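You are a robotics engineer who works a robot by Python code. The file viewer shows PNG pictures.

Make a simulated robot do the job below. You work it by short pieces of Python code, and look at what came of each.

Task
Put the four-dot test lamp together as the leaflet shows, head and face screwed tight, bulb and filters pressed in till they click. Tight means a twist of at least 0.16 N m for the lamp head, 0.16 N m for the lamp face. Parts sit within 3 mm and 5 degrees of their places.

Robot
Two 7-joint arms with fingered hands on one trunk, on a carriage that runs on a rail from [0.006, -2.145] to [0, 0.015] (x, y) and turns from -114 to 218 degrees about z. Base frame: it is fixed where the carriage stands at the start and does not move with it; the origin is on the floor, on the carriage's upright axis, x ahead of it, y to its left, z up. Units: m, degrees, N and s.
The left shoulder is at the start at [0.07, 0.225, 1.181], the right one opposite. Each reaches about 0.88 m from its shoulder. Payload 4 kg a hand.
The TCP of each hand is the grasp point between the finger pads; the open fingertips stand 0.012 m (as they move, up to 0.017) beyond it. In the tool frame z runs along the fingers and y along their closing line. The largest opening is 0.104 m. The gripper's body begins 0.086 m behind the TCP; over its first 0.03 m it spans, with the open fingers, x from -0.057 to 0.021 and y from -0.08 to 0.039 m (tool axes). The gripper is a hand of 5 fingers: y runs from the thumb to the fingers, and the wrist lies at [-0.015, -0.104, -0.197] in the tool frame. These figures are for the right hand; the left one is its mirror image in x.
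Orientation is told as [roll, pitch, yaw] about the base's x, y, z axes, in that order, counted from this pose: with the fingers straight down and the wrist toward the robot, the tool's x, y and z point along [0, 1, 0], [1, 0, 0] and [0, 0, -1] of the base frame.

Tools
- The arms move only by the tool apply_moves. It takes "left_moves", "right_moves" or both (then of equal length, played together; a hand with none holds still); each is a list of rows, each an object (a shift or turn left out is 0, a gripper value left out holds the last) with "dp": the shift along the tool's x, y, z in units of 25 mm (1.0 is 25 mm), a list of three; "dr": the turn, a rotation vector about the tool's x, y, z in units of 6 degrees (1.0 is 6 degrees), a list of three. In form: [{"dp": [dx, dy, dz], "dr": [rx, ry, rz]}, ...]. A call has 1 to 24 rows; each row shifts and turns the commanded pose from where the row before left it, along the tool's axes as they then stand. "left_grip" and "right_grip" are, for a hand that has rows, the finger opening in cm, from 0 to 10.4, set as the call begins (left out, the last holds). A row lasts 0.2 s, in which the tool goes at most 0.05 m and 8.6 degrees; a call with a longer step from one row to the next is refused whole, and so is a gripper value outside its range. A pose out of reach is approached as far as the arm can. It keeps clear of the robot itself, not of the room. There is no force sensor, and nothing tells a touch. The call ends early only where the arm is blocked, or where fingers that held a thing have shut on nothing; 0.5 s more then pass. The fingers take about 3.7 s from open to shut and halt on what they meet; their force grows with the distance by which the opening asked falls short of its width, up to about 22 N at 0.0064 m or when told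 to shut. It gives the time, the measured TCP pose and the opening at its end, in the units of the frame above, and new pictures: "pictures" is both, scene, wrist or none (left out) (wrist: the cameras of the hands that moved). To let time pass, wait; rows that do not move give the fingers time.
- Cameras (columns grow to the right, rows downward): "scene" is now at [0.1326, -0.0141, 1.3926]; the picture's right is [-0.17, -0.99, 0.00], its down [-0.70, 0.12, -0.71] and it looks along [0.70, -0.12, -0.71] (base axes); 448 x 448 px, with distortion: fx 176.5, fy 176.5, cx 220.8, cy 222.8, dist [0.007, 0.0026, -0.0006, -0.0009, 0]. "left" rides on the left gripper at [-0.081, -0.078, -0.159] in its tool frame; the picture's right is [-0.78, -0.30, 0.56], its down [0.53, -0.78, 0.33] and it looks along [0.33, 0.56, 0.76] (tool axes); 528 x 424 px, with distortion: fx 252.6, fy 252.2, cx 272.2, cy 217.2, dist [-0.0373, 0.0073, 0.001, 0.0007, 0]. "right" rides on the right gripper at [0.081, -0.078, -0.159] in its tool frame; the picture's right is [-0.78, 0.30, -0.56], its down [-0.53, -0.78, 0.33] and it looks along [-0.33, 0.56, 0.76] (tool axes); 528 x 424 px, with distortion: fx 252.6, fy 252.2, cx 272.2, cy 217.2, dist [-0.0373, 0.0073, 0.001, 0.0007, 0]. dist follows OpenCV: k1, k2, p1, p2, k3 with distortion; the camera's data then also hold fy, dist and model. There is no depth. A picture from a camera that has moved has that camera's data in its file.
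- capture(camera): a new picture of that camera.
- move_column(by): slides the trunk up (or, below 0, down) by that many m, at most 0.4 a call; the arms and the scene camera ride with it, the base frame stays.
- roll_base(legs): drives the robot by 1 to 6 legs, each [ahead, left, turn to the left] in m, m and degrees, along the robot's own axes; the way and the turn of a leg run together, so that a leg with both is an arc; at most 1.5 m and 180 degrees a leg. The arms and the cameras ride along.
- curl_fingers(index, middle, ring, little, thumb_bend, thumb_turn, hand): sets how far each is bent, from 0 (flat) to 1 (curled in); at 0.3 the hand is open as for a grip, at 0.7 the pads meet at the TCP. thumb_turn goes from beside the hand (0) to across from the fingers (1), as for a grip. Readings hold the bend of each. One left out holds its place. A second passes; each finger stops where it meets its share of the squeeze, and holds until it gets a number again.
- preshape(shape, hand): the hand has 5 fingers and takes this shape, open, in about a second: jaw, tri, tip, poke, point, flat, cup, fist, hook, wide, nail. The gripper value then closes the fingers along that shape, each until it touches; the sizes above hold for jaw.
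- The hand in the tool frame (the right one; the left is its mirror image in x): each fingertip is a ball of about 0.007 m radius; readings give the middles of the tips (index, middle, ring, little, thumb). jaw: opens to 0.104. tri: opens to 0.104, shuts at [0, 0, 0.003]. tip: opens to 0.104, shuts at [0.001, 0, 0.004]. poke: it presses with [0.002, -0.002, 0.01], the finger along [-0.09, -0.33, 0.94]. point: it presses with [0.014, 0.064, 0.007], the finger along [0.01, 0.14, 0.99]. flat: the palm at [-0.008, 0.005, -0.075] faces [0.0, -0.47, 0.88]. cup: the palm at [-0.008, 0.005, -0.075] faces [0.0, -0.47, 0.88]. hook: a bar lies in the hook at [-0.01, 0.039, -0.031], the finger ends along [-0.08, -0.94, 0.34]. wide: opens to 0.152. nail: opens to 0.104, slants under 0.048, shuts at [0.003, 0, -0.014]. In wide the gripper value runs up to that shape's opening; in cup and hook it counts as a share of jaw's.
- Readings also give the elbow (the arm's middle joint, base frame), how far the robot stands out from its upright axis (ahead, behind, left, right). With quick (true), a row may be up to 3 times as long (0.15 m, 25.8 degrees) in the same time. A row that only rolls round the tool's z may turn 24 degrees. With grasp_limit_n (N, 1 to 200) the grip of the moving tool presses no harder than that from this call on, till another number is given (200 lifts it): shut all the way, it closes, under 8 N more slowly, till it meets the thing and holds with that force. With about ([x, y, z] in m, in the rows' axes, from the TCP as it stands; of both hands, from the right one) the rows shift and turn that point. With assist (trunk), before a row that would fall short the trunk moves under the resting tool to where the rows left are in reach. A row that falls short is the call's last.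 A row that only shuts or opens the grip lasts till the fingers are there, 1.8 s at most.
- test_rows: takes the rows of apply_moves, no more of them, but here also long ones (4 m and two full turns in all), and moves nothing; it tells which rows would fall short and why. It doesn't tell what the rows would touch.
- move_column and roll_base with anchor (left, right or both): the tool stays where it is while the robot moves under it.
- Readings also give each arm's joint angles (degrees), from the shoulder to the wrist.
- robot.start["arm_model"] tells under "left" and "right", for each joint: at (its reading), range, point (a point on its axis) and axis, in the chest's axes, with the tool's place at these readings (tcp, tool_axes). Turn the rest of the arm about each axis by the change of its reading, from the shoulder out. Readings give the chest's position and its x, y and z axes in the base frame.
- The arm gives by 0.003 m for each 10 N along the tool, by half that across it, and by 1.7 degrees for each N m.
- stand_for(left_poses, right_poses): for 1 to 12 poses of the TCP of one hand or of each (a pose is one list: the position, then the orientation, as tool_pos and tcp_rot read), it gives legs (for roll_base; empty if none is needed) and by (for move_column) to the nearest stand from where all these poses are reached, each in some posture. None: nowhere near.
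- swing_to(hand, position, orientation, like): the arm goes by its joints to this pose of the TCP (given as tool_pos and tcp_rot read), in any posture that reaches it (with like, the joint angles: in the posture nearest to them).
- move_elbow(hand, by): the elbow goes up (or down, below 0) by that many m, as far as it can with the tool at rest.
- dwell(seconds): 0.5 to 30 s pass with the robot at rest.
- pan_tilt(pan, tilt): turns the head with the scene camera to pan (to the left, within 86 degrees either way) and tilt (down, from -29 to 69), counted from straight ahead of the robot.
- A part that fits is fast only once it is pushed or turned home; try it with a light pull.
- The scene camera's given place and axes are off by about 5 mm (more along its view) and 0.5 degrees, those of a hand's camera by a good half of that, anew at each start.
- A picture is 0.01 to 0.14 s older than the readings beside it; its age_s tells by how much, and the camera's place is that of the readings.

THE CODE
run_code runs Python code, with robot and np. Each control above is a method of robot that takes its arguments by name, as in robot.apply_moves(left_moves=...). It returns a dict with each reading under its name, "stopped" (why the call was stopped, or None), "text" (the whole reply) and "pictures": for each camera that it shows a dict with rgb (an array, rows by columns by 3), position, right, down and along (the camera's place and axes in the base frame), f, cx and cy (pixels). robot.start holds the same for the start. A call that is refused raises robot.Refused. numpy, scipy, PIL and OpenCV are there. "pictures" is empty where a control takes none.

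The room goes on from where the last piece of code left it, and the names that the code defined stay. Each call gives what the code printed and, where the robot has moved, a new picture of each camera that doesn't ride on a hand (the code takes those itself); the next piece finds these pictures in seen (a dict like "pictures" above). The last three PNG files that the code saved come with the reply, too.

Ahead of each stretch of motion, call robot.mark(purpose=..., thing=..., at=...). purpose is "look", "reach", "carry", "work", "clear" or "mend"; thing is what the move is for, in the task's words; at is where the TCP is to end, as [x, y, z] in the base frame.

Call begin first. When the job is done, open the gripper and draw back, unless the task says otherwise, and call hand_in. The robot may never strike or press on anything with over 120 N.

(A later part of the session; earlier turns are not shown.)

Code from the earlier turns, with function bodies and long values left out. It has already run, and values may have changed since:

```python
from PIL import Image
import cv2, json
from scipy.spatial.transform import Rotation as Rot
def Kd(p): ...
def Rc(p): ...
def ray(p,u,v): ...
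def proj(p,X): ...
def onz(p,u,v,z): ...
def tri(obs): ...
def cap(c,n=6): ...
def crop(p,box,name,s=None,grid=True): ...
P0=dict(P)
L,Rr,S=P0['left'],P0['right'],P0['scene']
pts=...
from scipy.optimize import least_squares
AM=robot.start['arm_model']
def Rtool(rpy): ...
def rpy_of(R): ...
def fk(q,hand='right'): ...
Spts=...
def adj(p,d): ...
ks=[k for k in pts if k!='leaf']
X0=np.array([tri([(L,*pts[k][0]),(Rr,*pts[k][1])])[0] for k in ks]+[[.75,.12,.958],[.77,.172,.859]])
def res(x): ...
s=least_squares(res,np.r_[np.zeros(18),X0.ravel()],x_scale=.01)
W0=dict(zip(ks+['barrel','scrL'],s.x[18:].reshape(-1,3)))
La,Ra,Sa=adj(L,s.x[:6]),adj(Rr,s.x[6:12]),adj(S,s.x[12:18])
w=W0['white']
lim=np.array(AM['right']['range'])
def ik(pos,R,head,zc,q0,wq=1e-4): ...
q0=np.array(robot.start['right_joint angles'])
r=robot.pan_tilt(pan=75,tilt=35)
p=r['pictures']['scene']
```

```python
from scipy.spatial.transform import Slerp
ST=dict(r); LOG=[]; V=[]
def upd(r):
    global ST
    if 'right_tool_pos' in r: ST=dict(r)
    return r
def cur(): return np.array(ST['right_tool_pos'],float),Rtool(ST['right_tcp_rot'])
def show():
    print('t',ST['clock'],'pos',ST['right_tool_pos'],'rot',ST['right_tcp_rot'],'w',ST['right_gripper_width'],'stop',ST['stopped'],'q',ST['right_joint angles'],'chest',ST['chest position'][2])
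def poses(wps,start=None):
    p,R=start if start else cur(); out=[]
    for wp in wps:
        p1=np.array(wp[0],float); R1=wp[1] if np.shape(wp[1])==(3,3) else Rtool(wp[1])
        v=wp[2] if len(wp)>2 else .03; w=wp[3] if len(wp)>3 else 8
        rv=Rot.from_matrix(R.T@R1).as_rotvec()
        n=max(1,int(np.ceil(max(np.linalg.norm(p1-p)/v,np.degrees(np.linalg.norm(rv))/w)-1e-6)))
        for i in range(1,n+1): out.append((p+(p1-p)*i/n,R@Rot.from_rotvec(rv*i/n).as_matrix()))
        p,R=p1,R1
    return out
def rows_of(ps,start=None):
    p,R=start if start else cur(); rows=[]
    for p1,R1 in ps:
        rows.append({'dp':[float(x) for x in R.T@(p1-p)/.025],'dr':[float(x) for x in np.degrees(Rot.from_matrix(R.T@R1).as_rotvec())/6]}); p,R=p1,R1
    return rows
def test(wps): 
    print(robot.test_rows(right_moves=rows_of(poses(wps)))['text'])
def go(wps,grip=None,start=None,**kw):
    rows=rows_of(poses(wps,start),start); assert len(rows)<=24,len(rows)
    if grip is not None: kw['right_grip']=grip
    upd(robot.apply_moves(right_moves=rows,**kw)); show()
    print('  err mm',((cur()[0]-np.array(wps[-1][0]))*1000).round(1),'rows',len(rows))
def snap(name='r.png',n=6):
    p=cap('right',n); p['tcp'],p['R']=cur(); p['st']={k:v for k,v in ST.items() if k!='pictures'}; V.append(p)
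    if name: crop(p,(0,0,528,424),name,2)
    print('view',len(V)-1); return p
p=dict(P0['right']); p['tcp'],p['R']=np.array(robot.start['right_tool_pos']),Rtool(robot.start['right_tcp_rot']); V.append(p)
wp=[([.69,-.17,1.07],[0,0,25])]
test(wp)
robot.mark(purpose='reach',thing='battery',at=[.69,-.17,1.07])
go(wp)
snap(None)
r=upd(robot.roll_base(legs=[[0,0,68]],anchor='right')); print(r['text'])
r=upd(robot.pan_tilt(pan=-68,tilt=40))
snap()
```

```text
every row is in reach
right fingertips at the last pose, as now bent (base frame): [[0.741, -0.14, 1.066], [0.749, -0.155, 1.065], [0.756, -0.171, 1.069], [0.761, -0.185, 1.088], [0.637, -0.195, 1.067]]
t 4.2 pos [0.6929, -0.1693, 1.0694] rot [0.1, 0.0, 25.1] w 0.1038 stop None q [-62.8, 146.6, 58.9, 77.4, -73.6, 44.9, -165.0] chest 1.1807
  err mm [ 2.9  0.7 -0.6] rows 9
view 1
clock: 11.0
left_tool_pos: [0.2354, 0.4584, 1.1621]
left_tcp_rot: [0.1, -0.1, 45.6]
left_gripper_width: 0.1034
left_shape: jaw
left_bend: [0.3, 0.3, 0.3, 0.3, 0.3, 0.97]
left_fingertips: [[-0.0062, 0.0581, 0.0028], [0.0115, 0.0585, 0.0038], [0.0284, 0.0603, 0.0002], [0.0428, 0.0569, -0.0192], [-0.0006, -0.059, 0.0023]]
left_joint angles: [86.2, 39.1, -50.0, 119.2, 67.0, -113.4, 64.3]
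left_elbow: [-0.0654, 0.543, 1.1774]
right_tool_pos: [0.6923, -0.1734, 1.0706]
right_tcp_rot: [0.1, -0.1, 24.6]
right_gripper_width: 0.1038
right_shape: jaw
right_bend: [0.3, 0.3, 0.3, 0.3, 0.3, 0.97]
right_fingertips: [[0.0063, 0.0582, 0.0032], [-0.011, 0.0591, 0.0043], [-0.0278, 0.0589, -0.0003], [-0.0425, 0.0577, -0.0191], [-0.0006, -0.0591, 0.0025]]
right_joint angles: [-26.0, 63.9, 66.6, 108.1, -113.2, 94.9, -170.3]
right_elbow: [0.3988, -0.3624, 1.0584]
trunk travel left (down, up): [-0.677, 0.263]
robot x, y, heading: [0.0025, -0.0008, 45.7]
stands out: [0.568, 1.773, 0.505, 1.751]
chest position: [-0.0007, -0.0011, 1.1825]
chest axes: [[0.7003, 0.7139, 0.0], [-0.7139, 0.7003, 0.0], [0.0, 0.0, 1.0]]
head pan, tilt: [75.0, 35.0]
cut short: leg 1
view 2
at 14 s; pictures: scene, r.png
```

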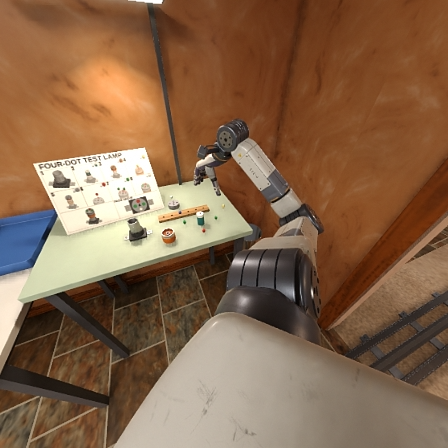

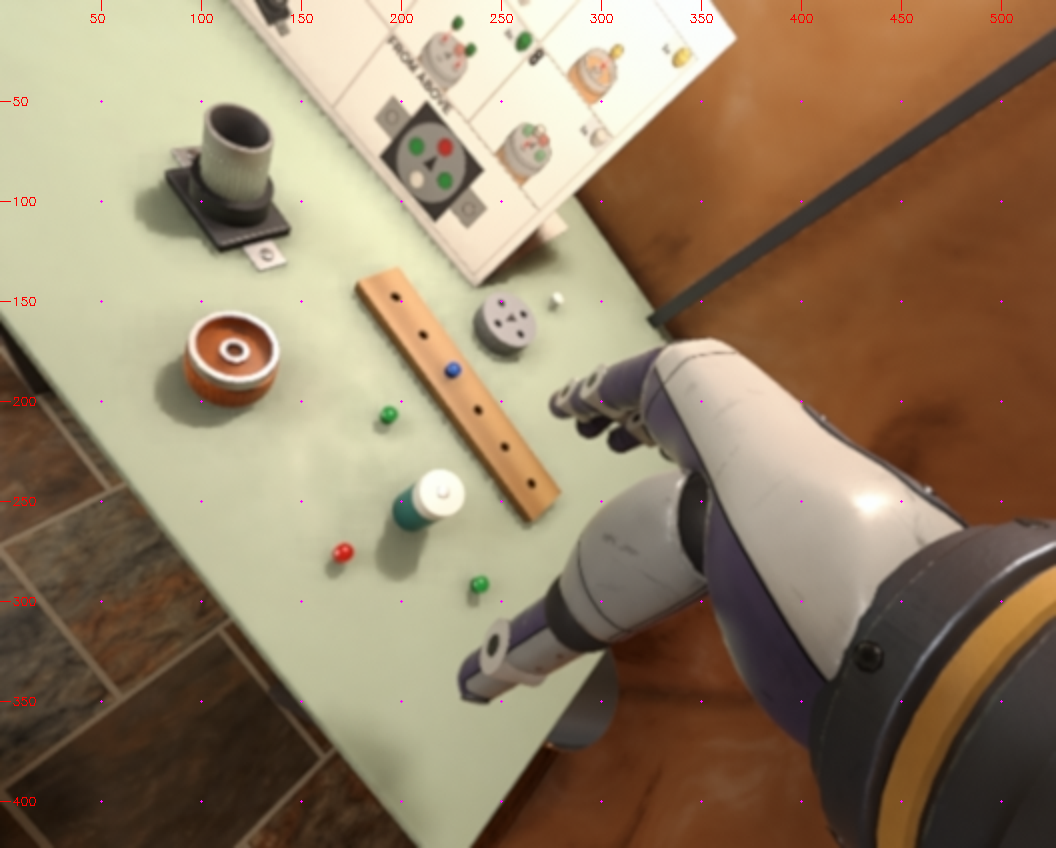

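```python
robot.mark(purpose='reach',thing='battery',at=[.69,-.17,1.07])
r=upd(robot.move_elbow(hand='right',by=0.28)); show(); print(r['right_elbow'])
r=upd(robot.roll_base(legs=[[0,0,22.5]],anchor='right')); show(); print(r['right_elbow'],r['robot x, y, heading'],r['chest position'],r['chest axes'],r['text'][-60:])
snap()
```

```text
t 15.2 pos [0.692, -0.1732, 1.0706] rot [0.1, 0.0, 24.6] w 0.1038 stop None q [-66.3, 67.4, 90.3, 108.1, -101.6, 78.1, -165.0] chest 1.1827
[0.3687, -0.4039, 1.1373]
t 17.5 pos [0.6933, -0.1708, 1.069] rot [0.1, -0.2, 24.7] w 0.1038 stop None q [-65.7, 51.8, 98.6, 108.2, -102.1, 84.0, -172.1] chest 1.182
[0.3639, -0.3634, 1.1072] [-0.0012, -0.005, 57.0] [-0.0006, -0.0011, 1.182] [[0.5456, 0.8381, 0.0], [-0.8381, 0.5456, 0.0001], [0.0001, -0.0001, 1.0]] 0.0001, 1.0]]
head pan, tilt: [-68.0, 40.1]
cut short: leg 1
view 3
at 18 s; pictures: scene, r.png
```

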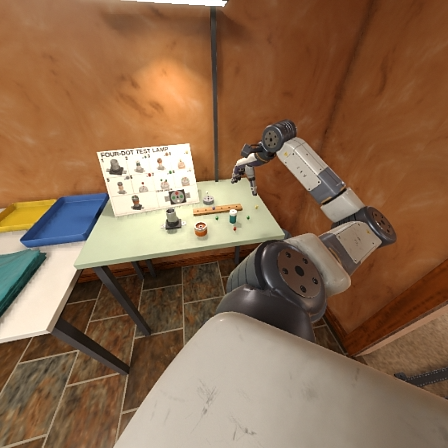

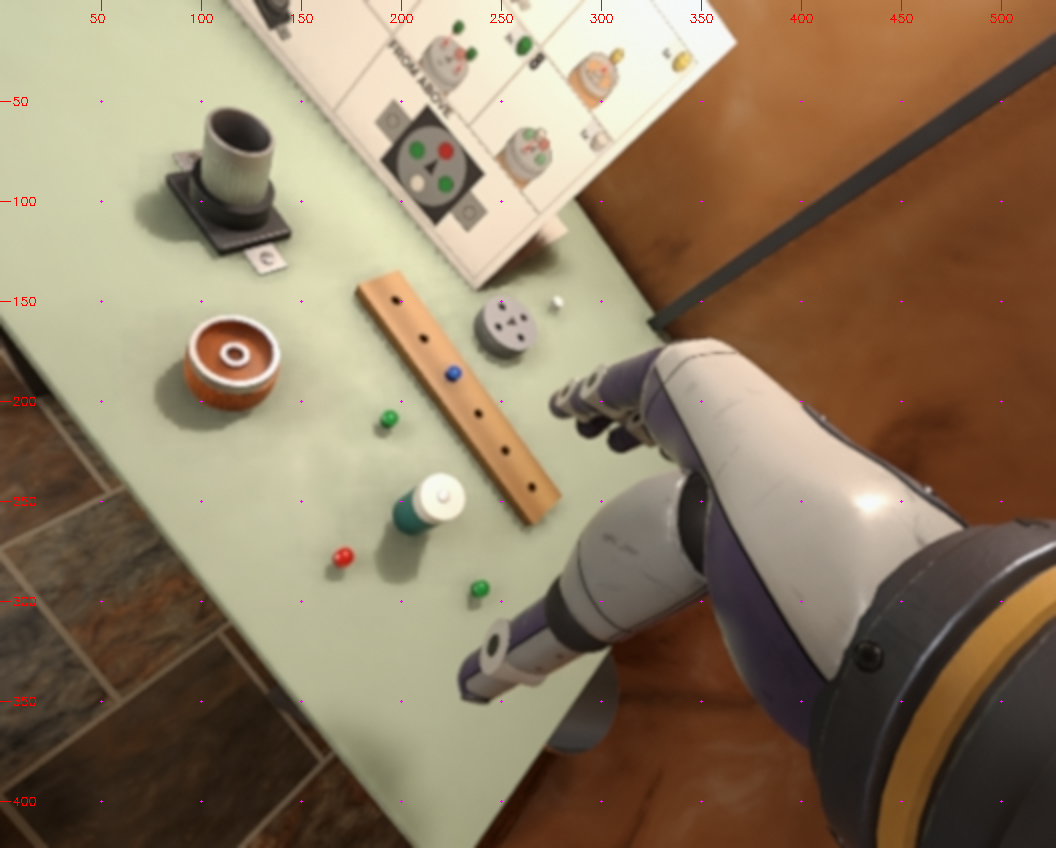

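```python
HD=56.94
def rotm(a,t):
    K=np.array([[0,-a[2],a[1]],[a[2],0,-a[0]],[-a[1],a[0],0]]); return np.eye(3)+np.sin(t)*K+(1-np.cos(t))*K@K
_m=AM['right']; AX=np.array(_m['axis']); AX/=np.linalg.norm(AX,axis=1)[:,None]; PT=np.array(_m['point']); AT=np.array(_m['at'])
def fk(q,hand='right'):
    R=np.eye(3); t=np.zeros(3); pts_=[]
    for i in range(7):
        pts_.append(R@PT[i]+t); Ri=rotm(AX[i],np.radians(q[i]-AT[i])); t=R@(PT[i]-Ri@PT[i])+t; R=R@Ri
    return R@np.array(_m['tcp'])+t, R@np.array(_m['tool_axes']).T, np.array(pts_)
def swv(q):
    _,_,pp=fk(q); s,e,w=pp[1],pp[3],pp[5]; n=(w-s)/np.linalg.norm(w-s); up=np.array([0,0,1.])-n*n[2]; up/=np.linalg.norm(up); rt=np.cross(n,up)
    return np.degrees(np.arctan2((e-s)@rt,(e-s)@up))
def iks(pos,R,phi,q0,zc=1.182):
    Rb=Rot.from_euler('z',HD,degrees=True).as_matrix(); p=Rb.T@(np.array(pos)-[0,0,zc]); Rt=Rb.T@R
    def f(q):
        t,Rq,_=fk(q); return np.r_[(t-p)*5,(Rq-Rt).ravel()*.7,np.radians((swv(q)-phi+180)%360-180)*.3]
    s=least_squares(f,q0,method='lm',max_nfev=300); q=(s.x+180)%360-180
    return q,np.linalg.norm(s.fun),np.min(np.minimum(q-lim[:,0],lim[:,1]-q))
print(swv(ST['right_joint angles']),swv(robot.start['right_joint angles']))
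for nm,pos,ys in [('batt',[.745,-.15,.90],[-10,20]),('lamp',[.774,.126,.96],[-80,-40,0,40,80,115]),('bulb',[.82,-.295,.865],[-20,10])]:
  for y in ys:
    print(nm,y)
    q=np.array([3,122,-43,101,-108,34,-96.])
    for phi in [0,30,60,90,120,150]:
        q,e,mg=iks(pos,Rtool([0,0,y]),phi,q)
        print('   ',phi,q.round().astype(int),round(e,2),round(mg))
```

```text
119.45401230260639 67.49066438213444
batt -10
    0 [-24 134 -58 106 177  14   2] 0.0 -13
    30 [   9  123  -65  106 -131   25  -70] 0.0 24
    60 [  55  117  -87  106 -126   45  -97] 0.0 30
    90 [ 104  120 -111  106 -132   64 -116] 0.0 27
    120 [ 140  131 -121  106 -144   81 -135] 0.0 16
    150 [ 167  143 -121  106 -160   92 -157] 0.0 3
batt 20
    0 [ -19  130  -66  100  -81  -22 -131] 0.0 17
    30 [  17  122  -75  100  -94    2 -137] 0.0 25
    60 [  61  120  -93  100 -100   25 -150] 0.0 22
    90 [ 103  124 -109  100 -110   48 -160] 0.0 12
    120 [ 136  133 -115  100 -123   69 -172] 0.0 0
    150 [ 164  142 -114  100 -138   87  172] 0.0 0
lamp -80
    0 [-60 156 -13  60 -36  74 -55] 0.0 -9
    30 [-60 141  13  60 -64  86 -45] 0.0 6
    60 [-71 129  47  60 -89 101 -41] 0.0 -5
    90 [ -94  123   92   60 -116  116  -45] 0.0 -28
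    120 [-116  129  136   60 -149  127  -57] 0.0 -50
    150 [-125  142  169   60  173  131  -76] 0.0 -59
lamp -40
    0 [-49 158 -18  83 -55  43 -71] 0.0 -11
    30 [-46 139   3  83 -83  62 -61] 0.0 8
    60 [ -55  120   34   83 -104   83  -63] 0.0 11
    90 [ -96  111   94   83 -127  101  -71] 0.0 -30
    120 [-133  122  150   83 -154  114  -88] 0.0 -67
    150 [-140  140  179   83  174  118 -110] 0.0 -74
lamp 0
    0 [-42 155 -26  95 -77  13 -85] 0.0 -8
    30 [-34 134  -9  95 -99  36 -84] 0.0 13
    60 [ -35  113   14   95 -113   57  -92] 0.0 31
    90 [-103   99  101   95 -128   77 -104] 0.0 -37
    120 [-153  116  171   95 -146   92 -121] 0.0 -87
    150 [-153  137 -169   95 -169  101 -142] 0.0 -87
lamp 40
    0 [ -40  149  -32   91 -110  -17  -91] 0.0 -2
    30 [-28 130 -18  91 129 -11  11] 0.0 17
    60 [-20 109  -3  91  90 -32  31] 0.0 38
    90 [-133   93  131   91   73  -54   26] 0.0 -67
    120 [-167  113 -174   91   57  -74   15] 0.0 -101
    150 [-158  133 -159   91   38  -90    0] 0.0 -92
lamp 80
    0 [ -46  141  -31   74 -130  -48 -106] 0.0 6
    30 [ -36  125  -14   74 -171  -39  -82] 0.0 -7
    60 [-34 108   9  74 144 -43 -54] 0.0 20
    90 [-109   96  108   74  111  -58  -40] 0.0 -43
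    120 [-155  111  177   74   86  -76  -37] 0.0 -89
    150 [-150  129 -162   74   63  -94  -42] 0.0 -84
lamp 115
    0 [ -59  137  -22   51 -143  -76 -119] 0.0 7
    30 [ -56  125    3   51 -174  -71 -106] 0.0 -10
    60 [-65 113  38  51 155 -74 -93] 0.0 1
    90 [-97 108  96  51 126 -82 -83] 0.0 -31
    120 [-125  115  149   51   98  -94  -78] 0.0 -59
    150 [-131  127 -178   51   71 -107  -79] 0.0 -65
bulb -20
    0 [ -21  116  -67   76 -124   -2  -58] 0.0 31
    30 [  23  111  -83   76  -96   17 -110] 0.0 36
    60 [  72  112 -105   76 -111   36 -119] 0.0 35
    90 [ 111  119 -116   76 -125   52 -132] 0.0 28
    120 [ 141  127 -117   76 -141   66 -147] 0.0 20
    150 [ 165  135 -111   76 -159   76 -164] 0.0 5
bulb 10
    0 [ -13  111  -76   67 -118  -25  -91] 0.0 36
    30 [ 34 110 -95  67 176 -16 -48] 0.0 -12
    60 [  77  113 -110   67  115  -26   -9] 0.0 34
    90 [ 111  120 -115   67   86  -43   -4] 0.0 27
    120 [ 138  126 -112   67   64  -60  -10] 0.0 21
    150 [ 162  132 -106   67   44  -73  -21] 0.0 8
at 18 s; pictures: none, as the robot has not moved
```

```python
for p in V:
    print((p['R'].T@(p['position']-p['tcp'])).round(4), Rot.from_matrix(p['R'].T@Rc(p)).as_euler('xyz',degrees=True).round(2))
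qa=np.array(ST['right_joint angles']); qb,e,mg=iks([.742,-.15,.99],Rtool([0,0,5]),40,np.array([25,120,-75,102,-105,20,-120.]))
print(qb,e,mg)
Rb=Rot.from_euler('z',HD,degrees=True).as_matrix()
for t in np.linspace(0,1,9):
    x,R,pp=fk(qa+(qb-qa)*t); print((Rb@x+[0,0,1.182]).round(3),rpy_of(Rb@R).round(),(Rb@pp[3]+[0,0,1.182]).round(2))
crop(V[3],(70,40,290,220),'a.png',6)
crop(V[3],(170,0,380,150),'b.png',6,False)
```

```text
[ 0.0823 -0.0774 -0.1574] [ 23.64  33.85 159.28]
[ 0.0825 -0.0788 -0.158 ] [ 23.75  34.02 159.19]
[ 0.0808 -0.0773 -0.1583] [ 23.56  33.83 159.06]
[ 0.0802 -0.0786 -0.1586] [ 23.62  33.83 159.15]
[  25.0439041   131.83063088  -68.33913201  106.55591622  -95.17206291
   21.24012946 -123.62857861] 3.959797870780615e-08 15.169369124199534
[ 0.693 -0.17   1.07 ] [ 0. -0. 25.] [ 0.36 -0.37  1.1 ]
[ 0.703 -0.036  1.025] [ 7.  0. 35.] [ 0.42 -0.33  1.1 ]
[0.685 0.075 0.999] [11.  1. 43.] [ 0.47 -0.29  1.11]
[0.66  0.145 0.978] [11.  3. 48.] [ 0.51 -0.25  1.14]
[0.65  0.168 0.959] [ 9.  5. 49.] [ 0.52 -0.23  1.19]
[0.664 0.146 0.945] [ 5.  7. 45.] [ 0.52 -0.22  1.25]
[0.698 0.081 0.947] [ 1.  7. 36.] [ 0.5  -0.23  1.3 ]
[ 0.733 -0.02   0.965] [-2.  4. 22.] [ 0.46 -0.25  1.35]
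[ 0.742 -0.15   0.99 ] [ 0. -0.  5.] [ 0.4  -0.28  1.38]
at 18 s; pictures: a.png, b.png
```

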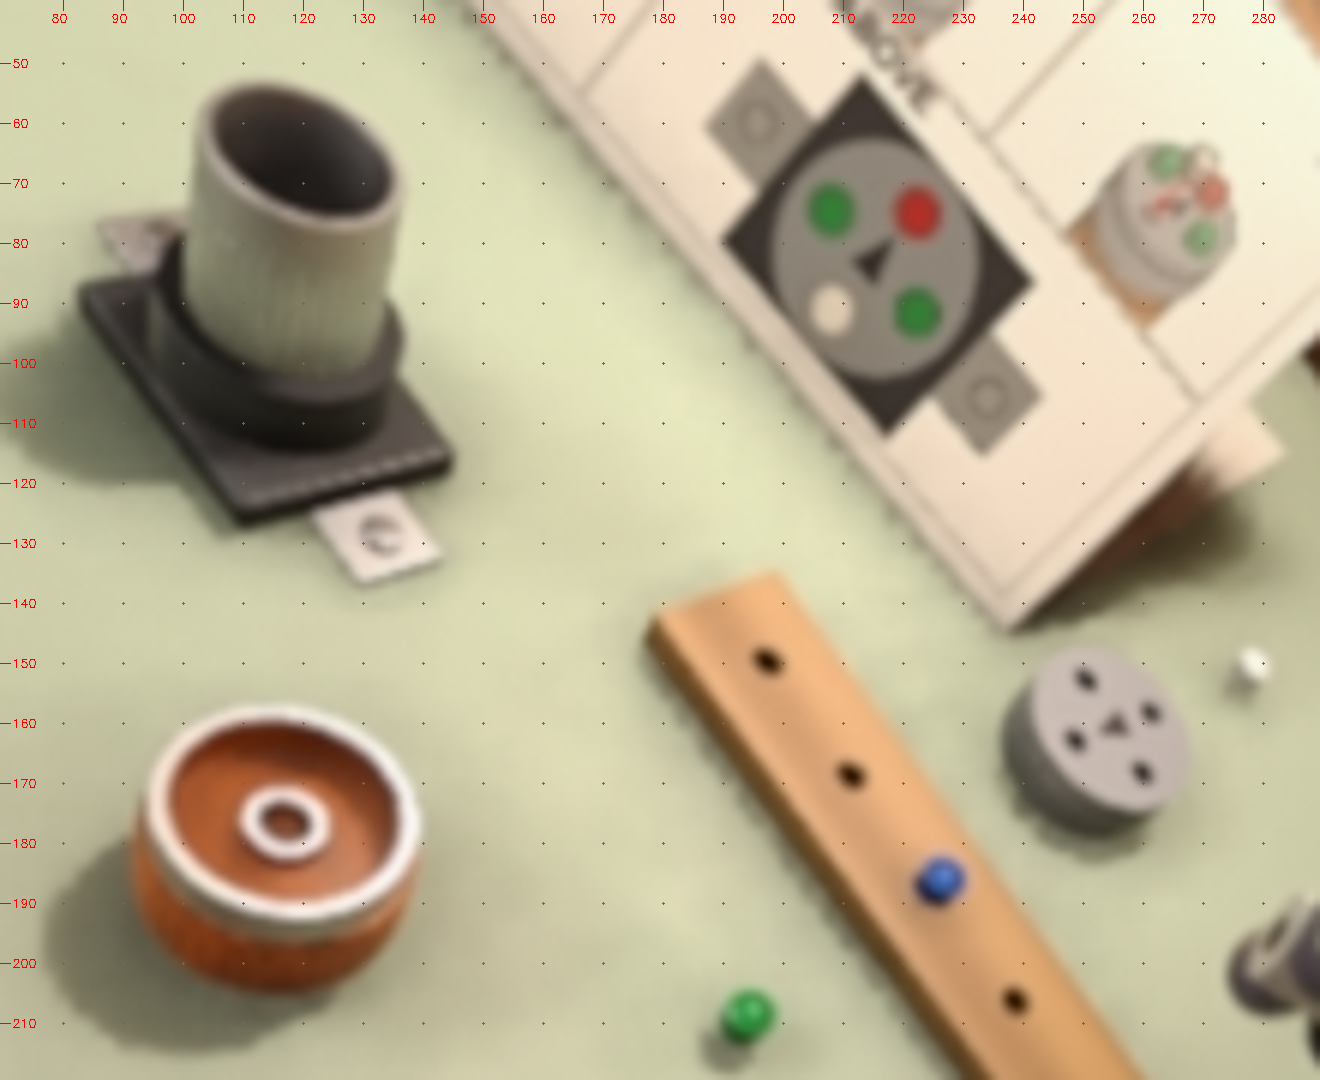

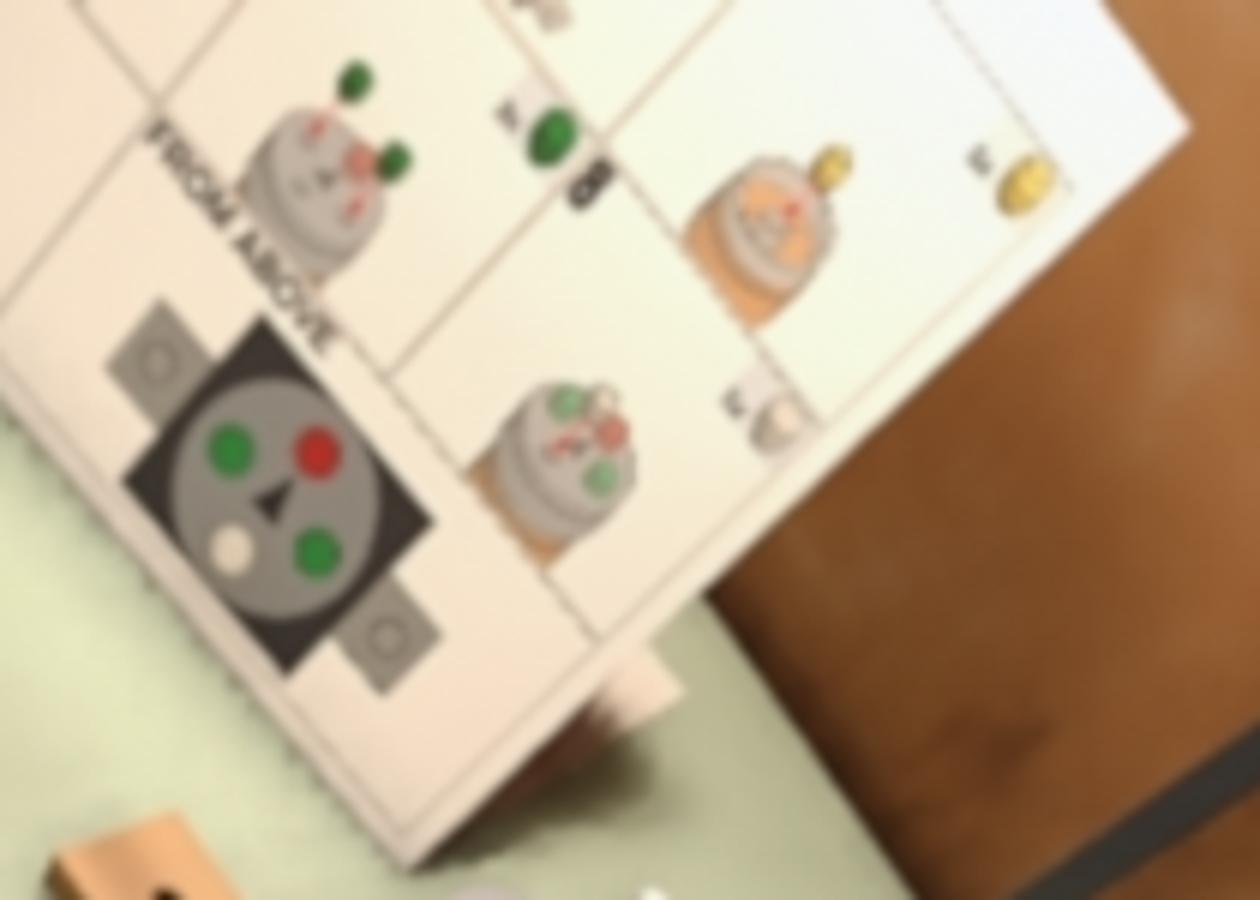

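```python
robot.mark(purpose='reach',thing='battery',at=[.745,-.148,1.02])
try:
    r=upd(robot.swing_to(hand='right',position=[.745,-.148,1.02],orientation=[0,0,5],like=[float(x) for x in qb])); show(); print(r['right_elbow'],swv(r['right_joint angles']))
    r=upd(robot.preshape(shape='tri',hand='right')); print(r['right_bend'],r['right_fingertips'])
    snap()
except robot.Refused as e: print(e)
```

```text
t 23.2 pos [0.745, -0.1485, 1.02] rot [-0.1, -0.1, 5.1] w 0.1038 stop None q [25.7, 134.3, -65.5, 105.9, -86.4, 24.2, -131.7] chest 1.1823
[0.3921, -0.2762, 1.3849] 41.63982408111866
[0.31, 0.3, 0.92, 0.92, 0.3, 0.97] [[0.0077, 0.0583, 0.0031], [-0.0089, 0.0591, 0.0039], [-0.0256, -0.0073, -0.0507], [-0.0361, -0.0089, -0.0559], [-0.0006, -0.0591, 0.0025]]
view 4
at 24 s; pictures: scene, r.png
```

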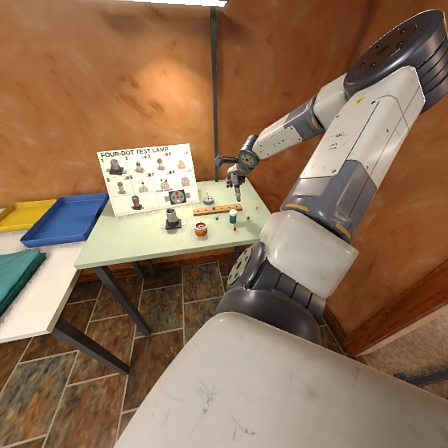

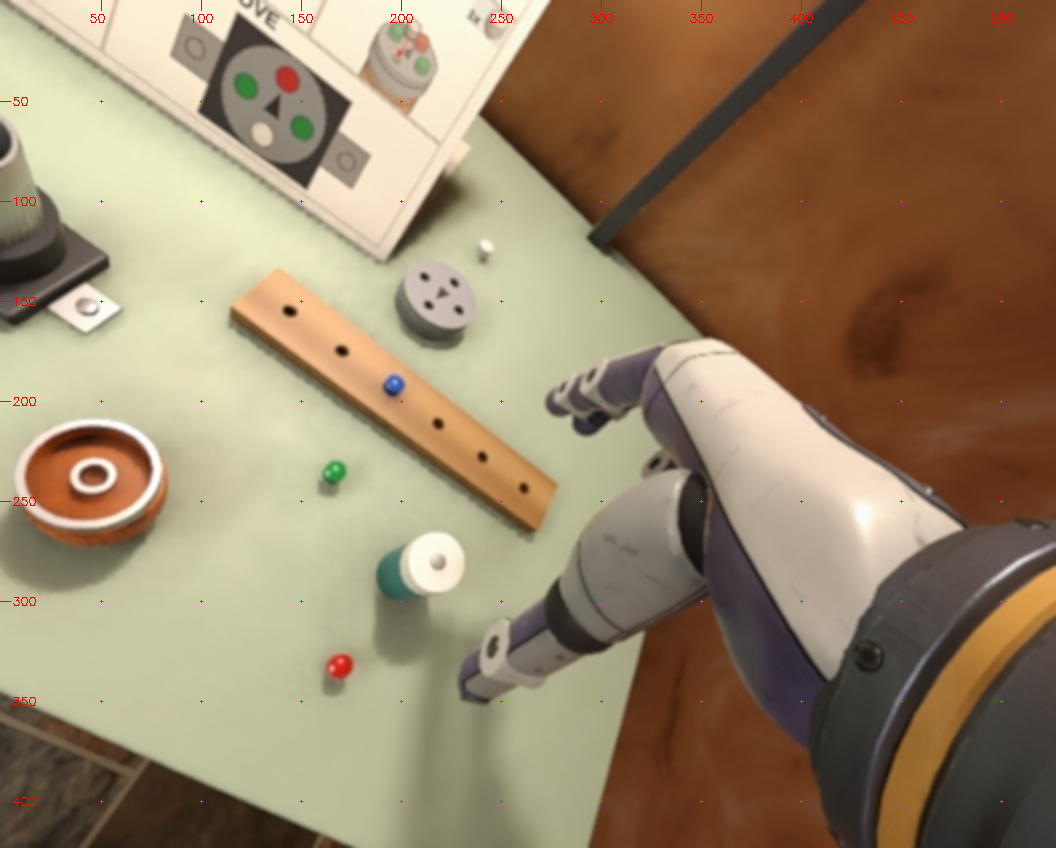

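```python
from scipy import ndimage as ndi
def blob(p,uv,rad):
    img=p['avg']; u,v=uv
    for it in range(4):
        R=int(rad*1.7+3); x0,y0=int(round(u))-R,int(round(v))-R
        if x0<0 or y0<0 or x0+2*R+1>img.shape[1] or y0+2*R+1>img.shape[0]: return None
        w=img[y0:y0+2*R+1,x0:x0+2*R+1]; yy,xx=np.mgrid[y0:y0+2*R+1,x0:x0+2*R+1]; d=np.hypot(xx-u,yy-v)
        bg=np.median(w[(d>rad*1.3+1)&(d<R)],0); df=np.linalg.norm(w-bg,axis=2)
        cm=(d<rad*.8+1); fg=w[cm][np.argsort(-df[cm])[:max(3,cm.sum()//3)]].mean(0)
        a=((w-bg)@(fg-bg))/np.sum((fg-bg)**2); lab,n=ndi.label(a>.3)
        ids=lab[cm]; ids=ids[ids>0]
        if not len(ids): return None
        m=(lab==np.bincount(ids).argmax())&(d<R); ww=np.clip(a-.3,0,.45)*m
        u,v=(ww*xx).sum()/ww.sum(),(ww*yy).sum()/ww.sum()
    if np.linalg.norm(fg-bg)<40: return None
    return np.array([u,v])
LM={k:W0[k].copy() for k in ['h1','h2','h4','h5','h6','f1','f2','f3','f4','g1','g2','red','blue']}
RAD={k:.004 for k in LM}; RAD.update(g1=.007,g2=.007,red=.007,blue=.007)
for k,a,b in [('Lr',(222.2,75),(143,39.3)),('Lg1',(207.8,74.4),(122.3,42.6)),('Lg2',(222.3,91.6),(150.4,63.7)),('Lw',(207.9,91),(130.4,66.5))]:
    LM[k]=tri([(V[3],*a),(V[4],*b)])[0]; RAD[k]=.008
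for k,a in [('Lr',(290,108.9)),('Lg1',(289,120.8)),('Lg2',(301.3,109.3)),('Lw',(300.4,121.3))]:
    LM[k]=tri([(V[3],*proj(V[3],LM[k])[0]),(V[4],*proj(V[4],LM[k])[0]),(La,*a)])[0]
ACTIVE=['h1','h2','h4','h5','h6','f1','f2','f3','f4','Lr','Lg1','Lg2','Lw']
MNT=np.zeros(6); DV={}; OBS={}
def cam(i,m=None,d=None):
    p=V[i]; m=MNT if m is None else m; d=DV.get(i%len(V),np.zeros(6)) if d is None else d
    R=Rc(p); q=dict(p); q['position']=p['position']+R@m[:3]+d[:3]
    R=Rot.from_rotvec(d[3:]).as_matrix()@R@Rot.from_rotvec(m[3:]).as_matrix(); q['right'],q['down'],q['along']=R.T; return q
def detect(i,skip=(),tol=4):
    i%=len(V); c=cam(i); OBS[i]={}
    for k in ACTIVE:
        if k in skip: continue
        z=(LM[k]-c['position'])@c['along']
        if z<.05: continue
        uv=proj(c,LM[k])[0]; b=blob(c,uv,RAD[k]*252/z)
        if b is not None and np.linalg.norm(b-uv)<tol: OBS[i][k]=b
    print(i,{k:(b-proj(c,LM[k])[0]).round(1).tolist() for k,b in OBS[i].items()})
def ba(sp=.0005,sr=.001,verbose=True):
    global MNT
    vs=sorted(i for i in OBS if OBS[i]); kk=sorted({k for i in vs for k in OBS[i]})
    def f(x):
        m=x[:6]; X=dict(zip(kk,x[6:6+3*len(kk)].reshape(-1,3))); D=x[6+3*len(kk):].reshape(-1,6); o=[m/np.array([.002,.002,.003,.004,.004,.004])]
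        for i,d in zip(vs,D):
            ko=list(OBS[i]); o.append(((proj(cam(i,m,d),[X[k] for k in ko])-[OBS[i][k] for k in ko])/.15).ravel()); o.append(d/np.array([sp]*3+[sr]*3))
        return np.concatenate(o)
    x0=np.r_[MNT,np.ravel([LM[k] for k in kk]),np.ravel([DV.get(i,np.zeros(6)) for i in vs])]
    s=least_squares(f,x0,x_scale=.001,loss='soft_l1',f_scale=2,max_nfev=30); x=s.x; MNT=x[:6]
    LM.update(zip(kk,x[6:6+3*len(kk)].reshape(-1,3))); DV.update(zip(vs,x[6+3*len(kk):].reshape(-1,6)))
    sd=np.sqrt(np.diag(np.linalg.inv(s.jac.T@s.jac)))
    print('cost',round(s.cost,1),len(s.fun)-len(x),'mnt',(MNT*1000).round(1),'sd',(sd[:6]*1000).round(1))
    if verbose:
        for i in vs: print(i,(DV[i]*1000).round(1))
        for k in kk: print(k,LM[k].round(4))
for i in range(5): detect(i)
ba(.001,.002)
```

```text
0 {'h1': [0.2, -1.0], 'h2': [0.2, -1.1], 'h4': [0.1, -1.2], 'h5': [-0.1, -1.3], 'h6': [-0.0, -1.2], 'f1': [0.1, -1.0], 'f2': [0.0, -1.1], 'f3': [0.0, -1.3], 'f4': [0.1, -1.3]}
1 {'h1': [-0.7, -2.0], 'h2': [-0.7, -2.2], 'h4': [-0.7, -2.2], 'h5': [-0.6, -2.1], 'h6': [-0.7, -2.1], 'f1': [-0.7, -2.0], 'f2': [-0.6, -2.0], 'f3': [-0.5, -2.0], 'f4': [-0.7, -2.0], 'Lr': [-0.4, -1.5], 'Lg1': [-0.5, -1.4], 'Lg2': [-0.5, -1.5], 'Lw': [-0.3, -1.4]}
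2 {'h1': [0.4, -2.1], 'h2': [0.5, -2.3], 'h4': [0.5, -2.4], 'h5': [0.3, -2.5], 'h6': [0.3, -2.3], 'f1': [0.1, -2.0], 'f2': [0.2, -2.0], 'f3': [0.3, -2.2], 'f4': [0.3, -2.1], 'Lr': [0.5, -1.5], 'Lg1': [0.5, -1.3], 'Lg2': [0.3, -1.4], 'Lw': [0.6, -1.3]}
3 {'h1': [0.1, -1.1], 'h2': [0.2, -1.3], 'h4': [0.1, -1.4], 'h5': [-0.1, -1.5], 'h6': [-0.1, -1.4], 'f1': [-0.1, -1.1], 'f2': [-0.2, -1.2], 'f3': [-0.0, -1.2], 'f4': [-0.0, -1.1], 'Lr': [0.3, -0.3], 'Lg1': [0.3, -0.2], 'Lg2': [0.2, -0.3], 'Lw': [0.4, -0.2]}
4 {'h1': [-0.2, -0.3], 'h2': [-0.3, -0.5], 'h4': [-0.4, -0.6], 'h5': [-0.4, -0.6], 'h6': [-0.4, -0.5], 'f1': [-0.5, -0.2], 'f2': [-0.5, -0.3], 'f3': [-0.3, -0.4], 'f4': [-0.4, -0.4], 'Lr': [0.5, 0.4], 'Lg1': [0.3, 0.6], 'Lg2': [0.2, 0.4], 'Lw': [0.5, 0.4]}
cost 6.9 83 mnt [-0.7  0.4 -1.5 -1.1 -0.9 -0.4] sd [1.8 1.8 2.8 3.3 3.3 3.4]
0 [0.  0.1 0.  0.2 0.6 0.8]
1 [ 0.7 -0.6 -0.4 -1.1 -0.  -0.8]
2 [-0.7 -0.2 -0.5 -0.   1.1 -1.1]
3 [-0.2  0.2  0.3  0.5 -0.4  0.5]
4 [ 0.2  0.5  0.6  0.1 -1.   0.6]
Lg1 [0.946  0.1249 0.8961]
Lg2 [0.949  0.0839 0.8976]
Lr [0.9569 0.105  0.9149]
Lw [0.9381 0.1034 0.879 ]
f1 [ 0.9351 -0.0391  0.8774]
f2 [ 0.9505 -0.0584  0.8778]
f3 [ 0.9311 -0.0742  0.8779]
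f4 [ 0.9152 -0.055   0.8782]
h1 [0.8446 0.0084 0.8679]
h2 [ 0.8448 -0.0316  0.8676]
h4 [ 0.8445 -0.1118  0.8678]
h5 [ 0.8442 -0.1516  0.8684]
h6 [ 0.8444 -0.1916  0.8681]
at 24 s; pictures: none, as the robot has not moved
```

```python
def circ(c,r,th,R=None):
    X=np.c_[r*np.cos(th),r*np.sin(th),0*th]
    return np.array(c)+(X if R is None else X@R.T)
def edges(p,c,r,sign=0,win=2.0,n=60,R=None,ch=None,thr=6,th=None):
    if th is None: th=np.linspace(0,2*np.pi,n,endpoint=False)
    uv=proj(p,circ(c,r,th,R)); t=proj(p,circ(c,r,th+.01,R))-uv; nn=np.c_[t[:,1],-t[:,0]]; nn/=np.linalg.norm(nn,axis=1)[:,None]
    nn*=np.sign(np.sum(nn*(uv-proj(p,c)),1))[:,None]
    s=np.arange(-win-.5,win+.51,.1); out=[]
    if 'spl' not in p: p['spl']=[ndi.spline_filter(p['avg'][...,k]) for k in range(3)]
    for a,b,t_ in zip(uv,nn,th):
        xy=a+s[:,None]*b
        if xy.min()<1 or xy[:,0].max()>p['avg'].shape[1]-2 or xy[:,1].max()>p['avg'].shape[0]-2: continue
        I=np.array([ndi.map_coordinates(p['spl'][k],[xy[:,1],xy[:,0]],order=3,prefilter=False) for k in range(3)]).T
        g=I[10:]-I[:-10]; g=np.linalg.norm(g,axis=1)/1.73 if sign==0 else sign*(g@(np.ones(3)/3 if ch is None else np.array(ch)))
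        j=g.argmax()
        if 0<j<len(g)-1 and g[j]>thr: out.append((t_,*(a+s[j+5]*b),*b))
    return np.array(out).reshape(-1,5)
def fitc(ps,c,r,sign=0,fix='',win=(3,1.5,1.2),R=None,name='',**kw):
    x=np.r_[c,r].astype(float); fr=[i for i,k in enumerate('xyzr') if k not in fix]
    for w in win:
        E=[edges(p,x[:3],x[3],sign,w,R=R,**kw) for p in ps]
        def f(y):
            z=x.copy(); z[fr]=y
            return np.concatenate([np.sum((proj(p,circ(z[:3],z[3],e[:,0],R))-e[:,1:3])*e[:,3:],1) for p,e in zip(ps,E) if len(e)])
        s=least_squares(f,x[fr],x_scale=.001,loss='cauchy',f_scale=.35); x[fr]=s.x
    print(name,x.round(4),'n',[len(e) for e in E],'mad',np.median(abs(s.fun)).round(2)); return x
def over(p,box,cs,name,s=None,ptsx=()):
    x0,y0,x1,y1=box
    if s is None: s=max(1,int(1000/max(x1-x0,y1-y0)))
    im=crop(p,box,None,s)
    for c in cs:
        R=None
        if isinstance(c,tuple): c,R=c
        for u in proj(p,circ(c[:3],c[3],np.linspace(0,2*np.pi,48),R)): cv2.circle(im,(int((u[0]-x0+.5)*s),int((u[1]-y0+.5)*s)),1,(0,255,255),-1)
    for X in ptsx:
        u=proj(p,X)[0]; cv2.drawMarker(im,(int((u[0]-x0+.5)*s),int((u[1]-y0+.5)*s)),(255,255,0),cv2.MARKER_CROSS,10,1)
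    if name: Image.fromarray(im).save(name)
    return im
def around(p,X,h):
    u=proj(p,X)[0].round().astype(int); return (int(u[0]-h),int(u[1]-h),int(u[0]+h),int(u[1]+h))
C=[cam(i) for i in range(5)]
bt=fitc([C[0],C[3],C[4]],[.746,-.148,.911],.016,-1,name='batt top')
hd=fitc([C[0],C[3],C[4]],[.70,.007,.894],.029,-1,name='head rim out')
hi=fitc([C[0],C[3],C[4]],hd[:3],.025,1,name='head rim in')
so=fitc([C[0],C[3],C[4]],hd[:3]-[0,0,.005],.009,-1,name='sock out')
si=fitc([C[0],C[3],C[4]],so[:3],.005,1,name='sock in')
fc=np.mean([LM[k] for k in ['f1','f2','f3','f4']],0); ft=fitc([C[3],C[4]],fc,.03,0,fix='z',name='face')
print(tri([(C[3],119.3,65.3),(La,306.1,157.7)]))
bi=fitc([C[1],C[2],C[3]],onz(C[3],119.7,65,.937),.0175,1,fix='z',name='barrel in')
ZT=.855
im=np.hstack([over(C[3],around(C[3],bt[:3]-[0,0,.03],30),[bt,[*bt[:2],ZT,bt[3]]],None,8),over(C[4],around(C[4],bt[:3]-[0,0,.03],30),[bt,[*bt[:2],ZT,bt[3]]],None,8),over(C[3],around(C[3],bi[:3],30),[bi],None,8)])
im2=np.hstack([over(C[3],around(C[3],hd[:3]-[0,0,.015],30),[hd,so,[*hd[:2],ZT,.025]],None,8),over(C[0],around(C[0],hd[:3]-[0,0,.015],30),[hd,so,[*hd[:2],ZT,.025]],None,8),over(C[4],around(C[4],fc,30),[ft,[*ft[:2],ZT,ft[3]]],None,8)])
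Image.fromarray(np.vstack([im,im2])).save('a.png')
```

```text
batt top [ 0.7471 -0.1475  0.9135  0.0163] n [60, 60, 58] mad 0.1
head rim out [0.7006 0.0067 0.8957 0.0252] n [60, 60, 60] mad 0.19
head rim in [0.7005 0.007  0.8954 0.0216] n [60, 60, 60] mad 0.12
sock out [0.7005 0.0069 0.8898 0.0083] n [60, 60, 60] mad 0.11
sock in [0.7003 0.0067 0.8905 0.0049] n [60, 60, 60] mad 0.21
face [ 0.9326 -0.0569  0.8778  0.0295] n [40, 38] mad 0.1
(array([0.77167042, 0.12591396, 0.93822883]), [0.0004, 0.0004])
barrel in [0.7746 0.128  0.937  0.0174] n [60, 60, 60] mad 0.1
at 24 s; pictures: a.png
```

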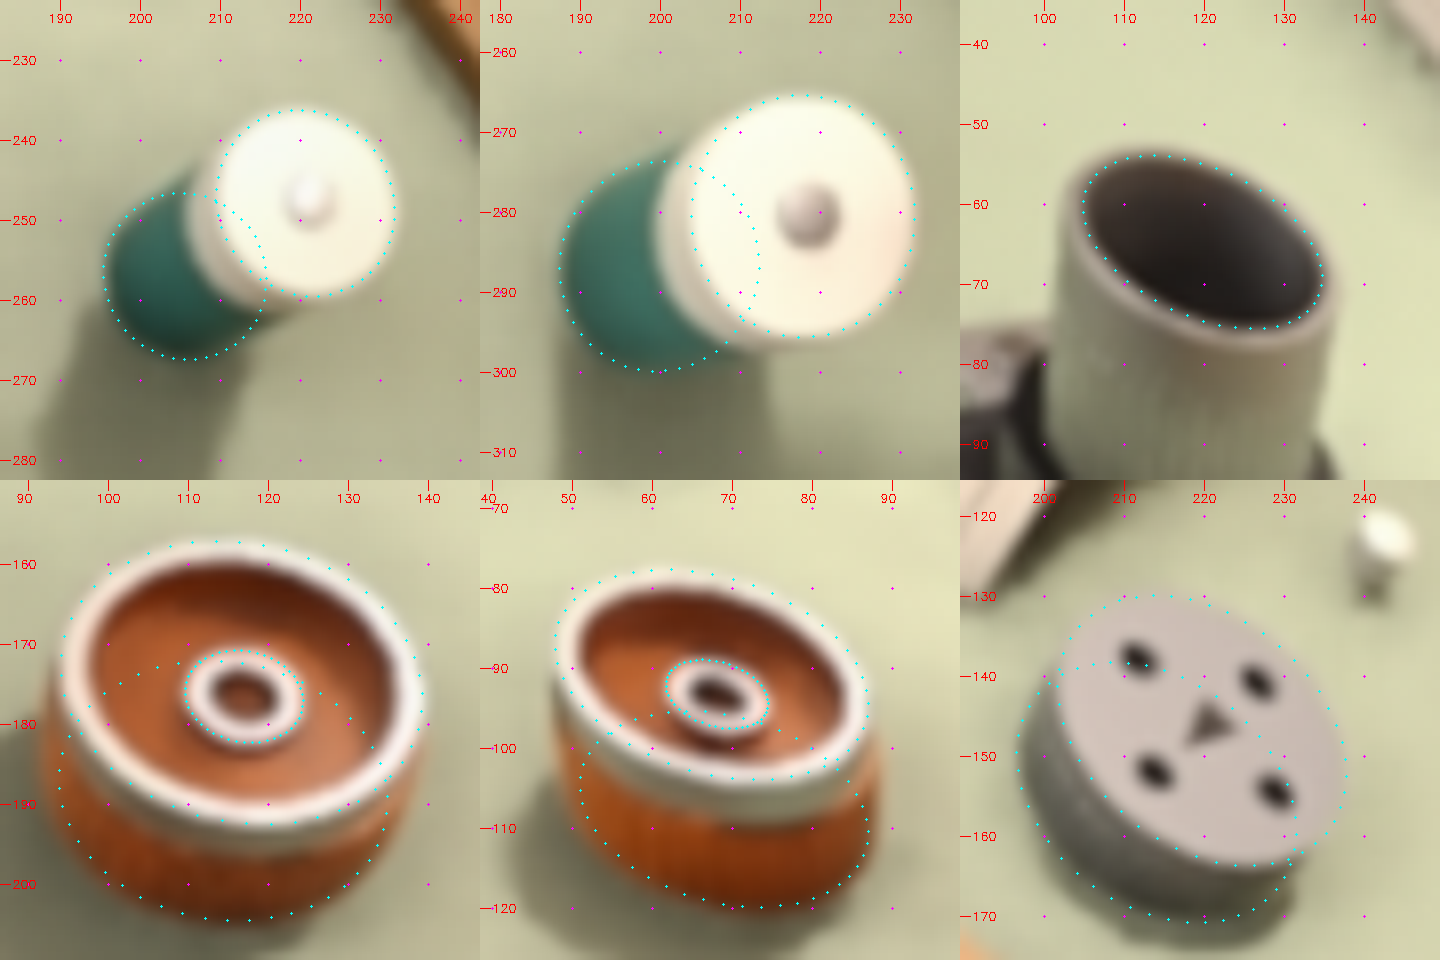

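```python
robot.mark(purpose='reach',thing='battery',at=[.747,-.147,.911])
go([([.747,-.147,.94],[0,0,5],.02),([.747,-.147,.911],[0,0,5],.008)],grip=5.2)
print(ST['right_fingertips'],ST['right_bend'])
p=snap(); detect(-1)
print((p['R'].T@(p['position']-p['tcp'])).round(4))
c=cam(-1); b2=fitc([c],bt[:3],.0164,-1,fix='z',name='batt')
def tips(p): return [p['tcp']+p['R']@np.array(t) for t in p['st']['right_fingertips']]
over(c,around(c,bt[:3],80),[b2],'a.png',ptsx=tips(p));
```

```text
t 26.2 pos [0.7468, -0.1449, 0.9118] rot [-0.1, -0.1, 5.1] w 0.0517 stop None q [28.5, 121.5, -74.9, 104.4, -120.7, 21.3, -102.9] chest 1.1822
  err mm [-0.2  2.1  0.8] rows 8
[[0.0089, 0.0329, 0.0034], [-0.0089, 0.0331, 0.0035], [-0.0257, -0.0068, -0.0558], [-0.0365, -0.0086, -0.0621], [-0.0002, -0.0338, 0.0024]] [0.5, 0.5, 0.95, 0.96, 0.5, 1.0]
view 5
5 {'h1': [1.5, 1.6], 'h2': [1.3, 1.5], 'h4': [0.9, 1.2], 'f1': [1.0, 1.6], 'f2': [0.7, 1.5], 'f3': [0.6, 1.4], 'f4': [0.7, 1.5]}
[ 0.0799 -0.0782 -0.1581]
batt [ 0.7465 -0.1484  0.9135  0.016 ] n [36] mad 0.09
at 26 s; pictures: scene, r.png, a.png
```

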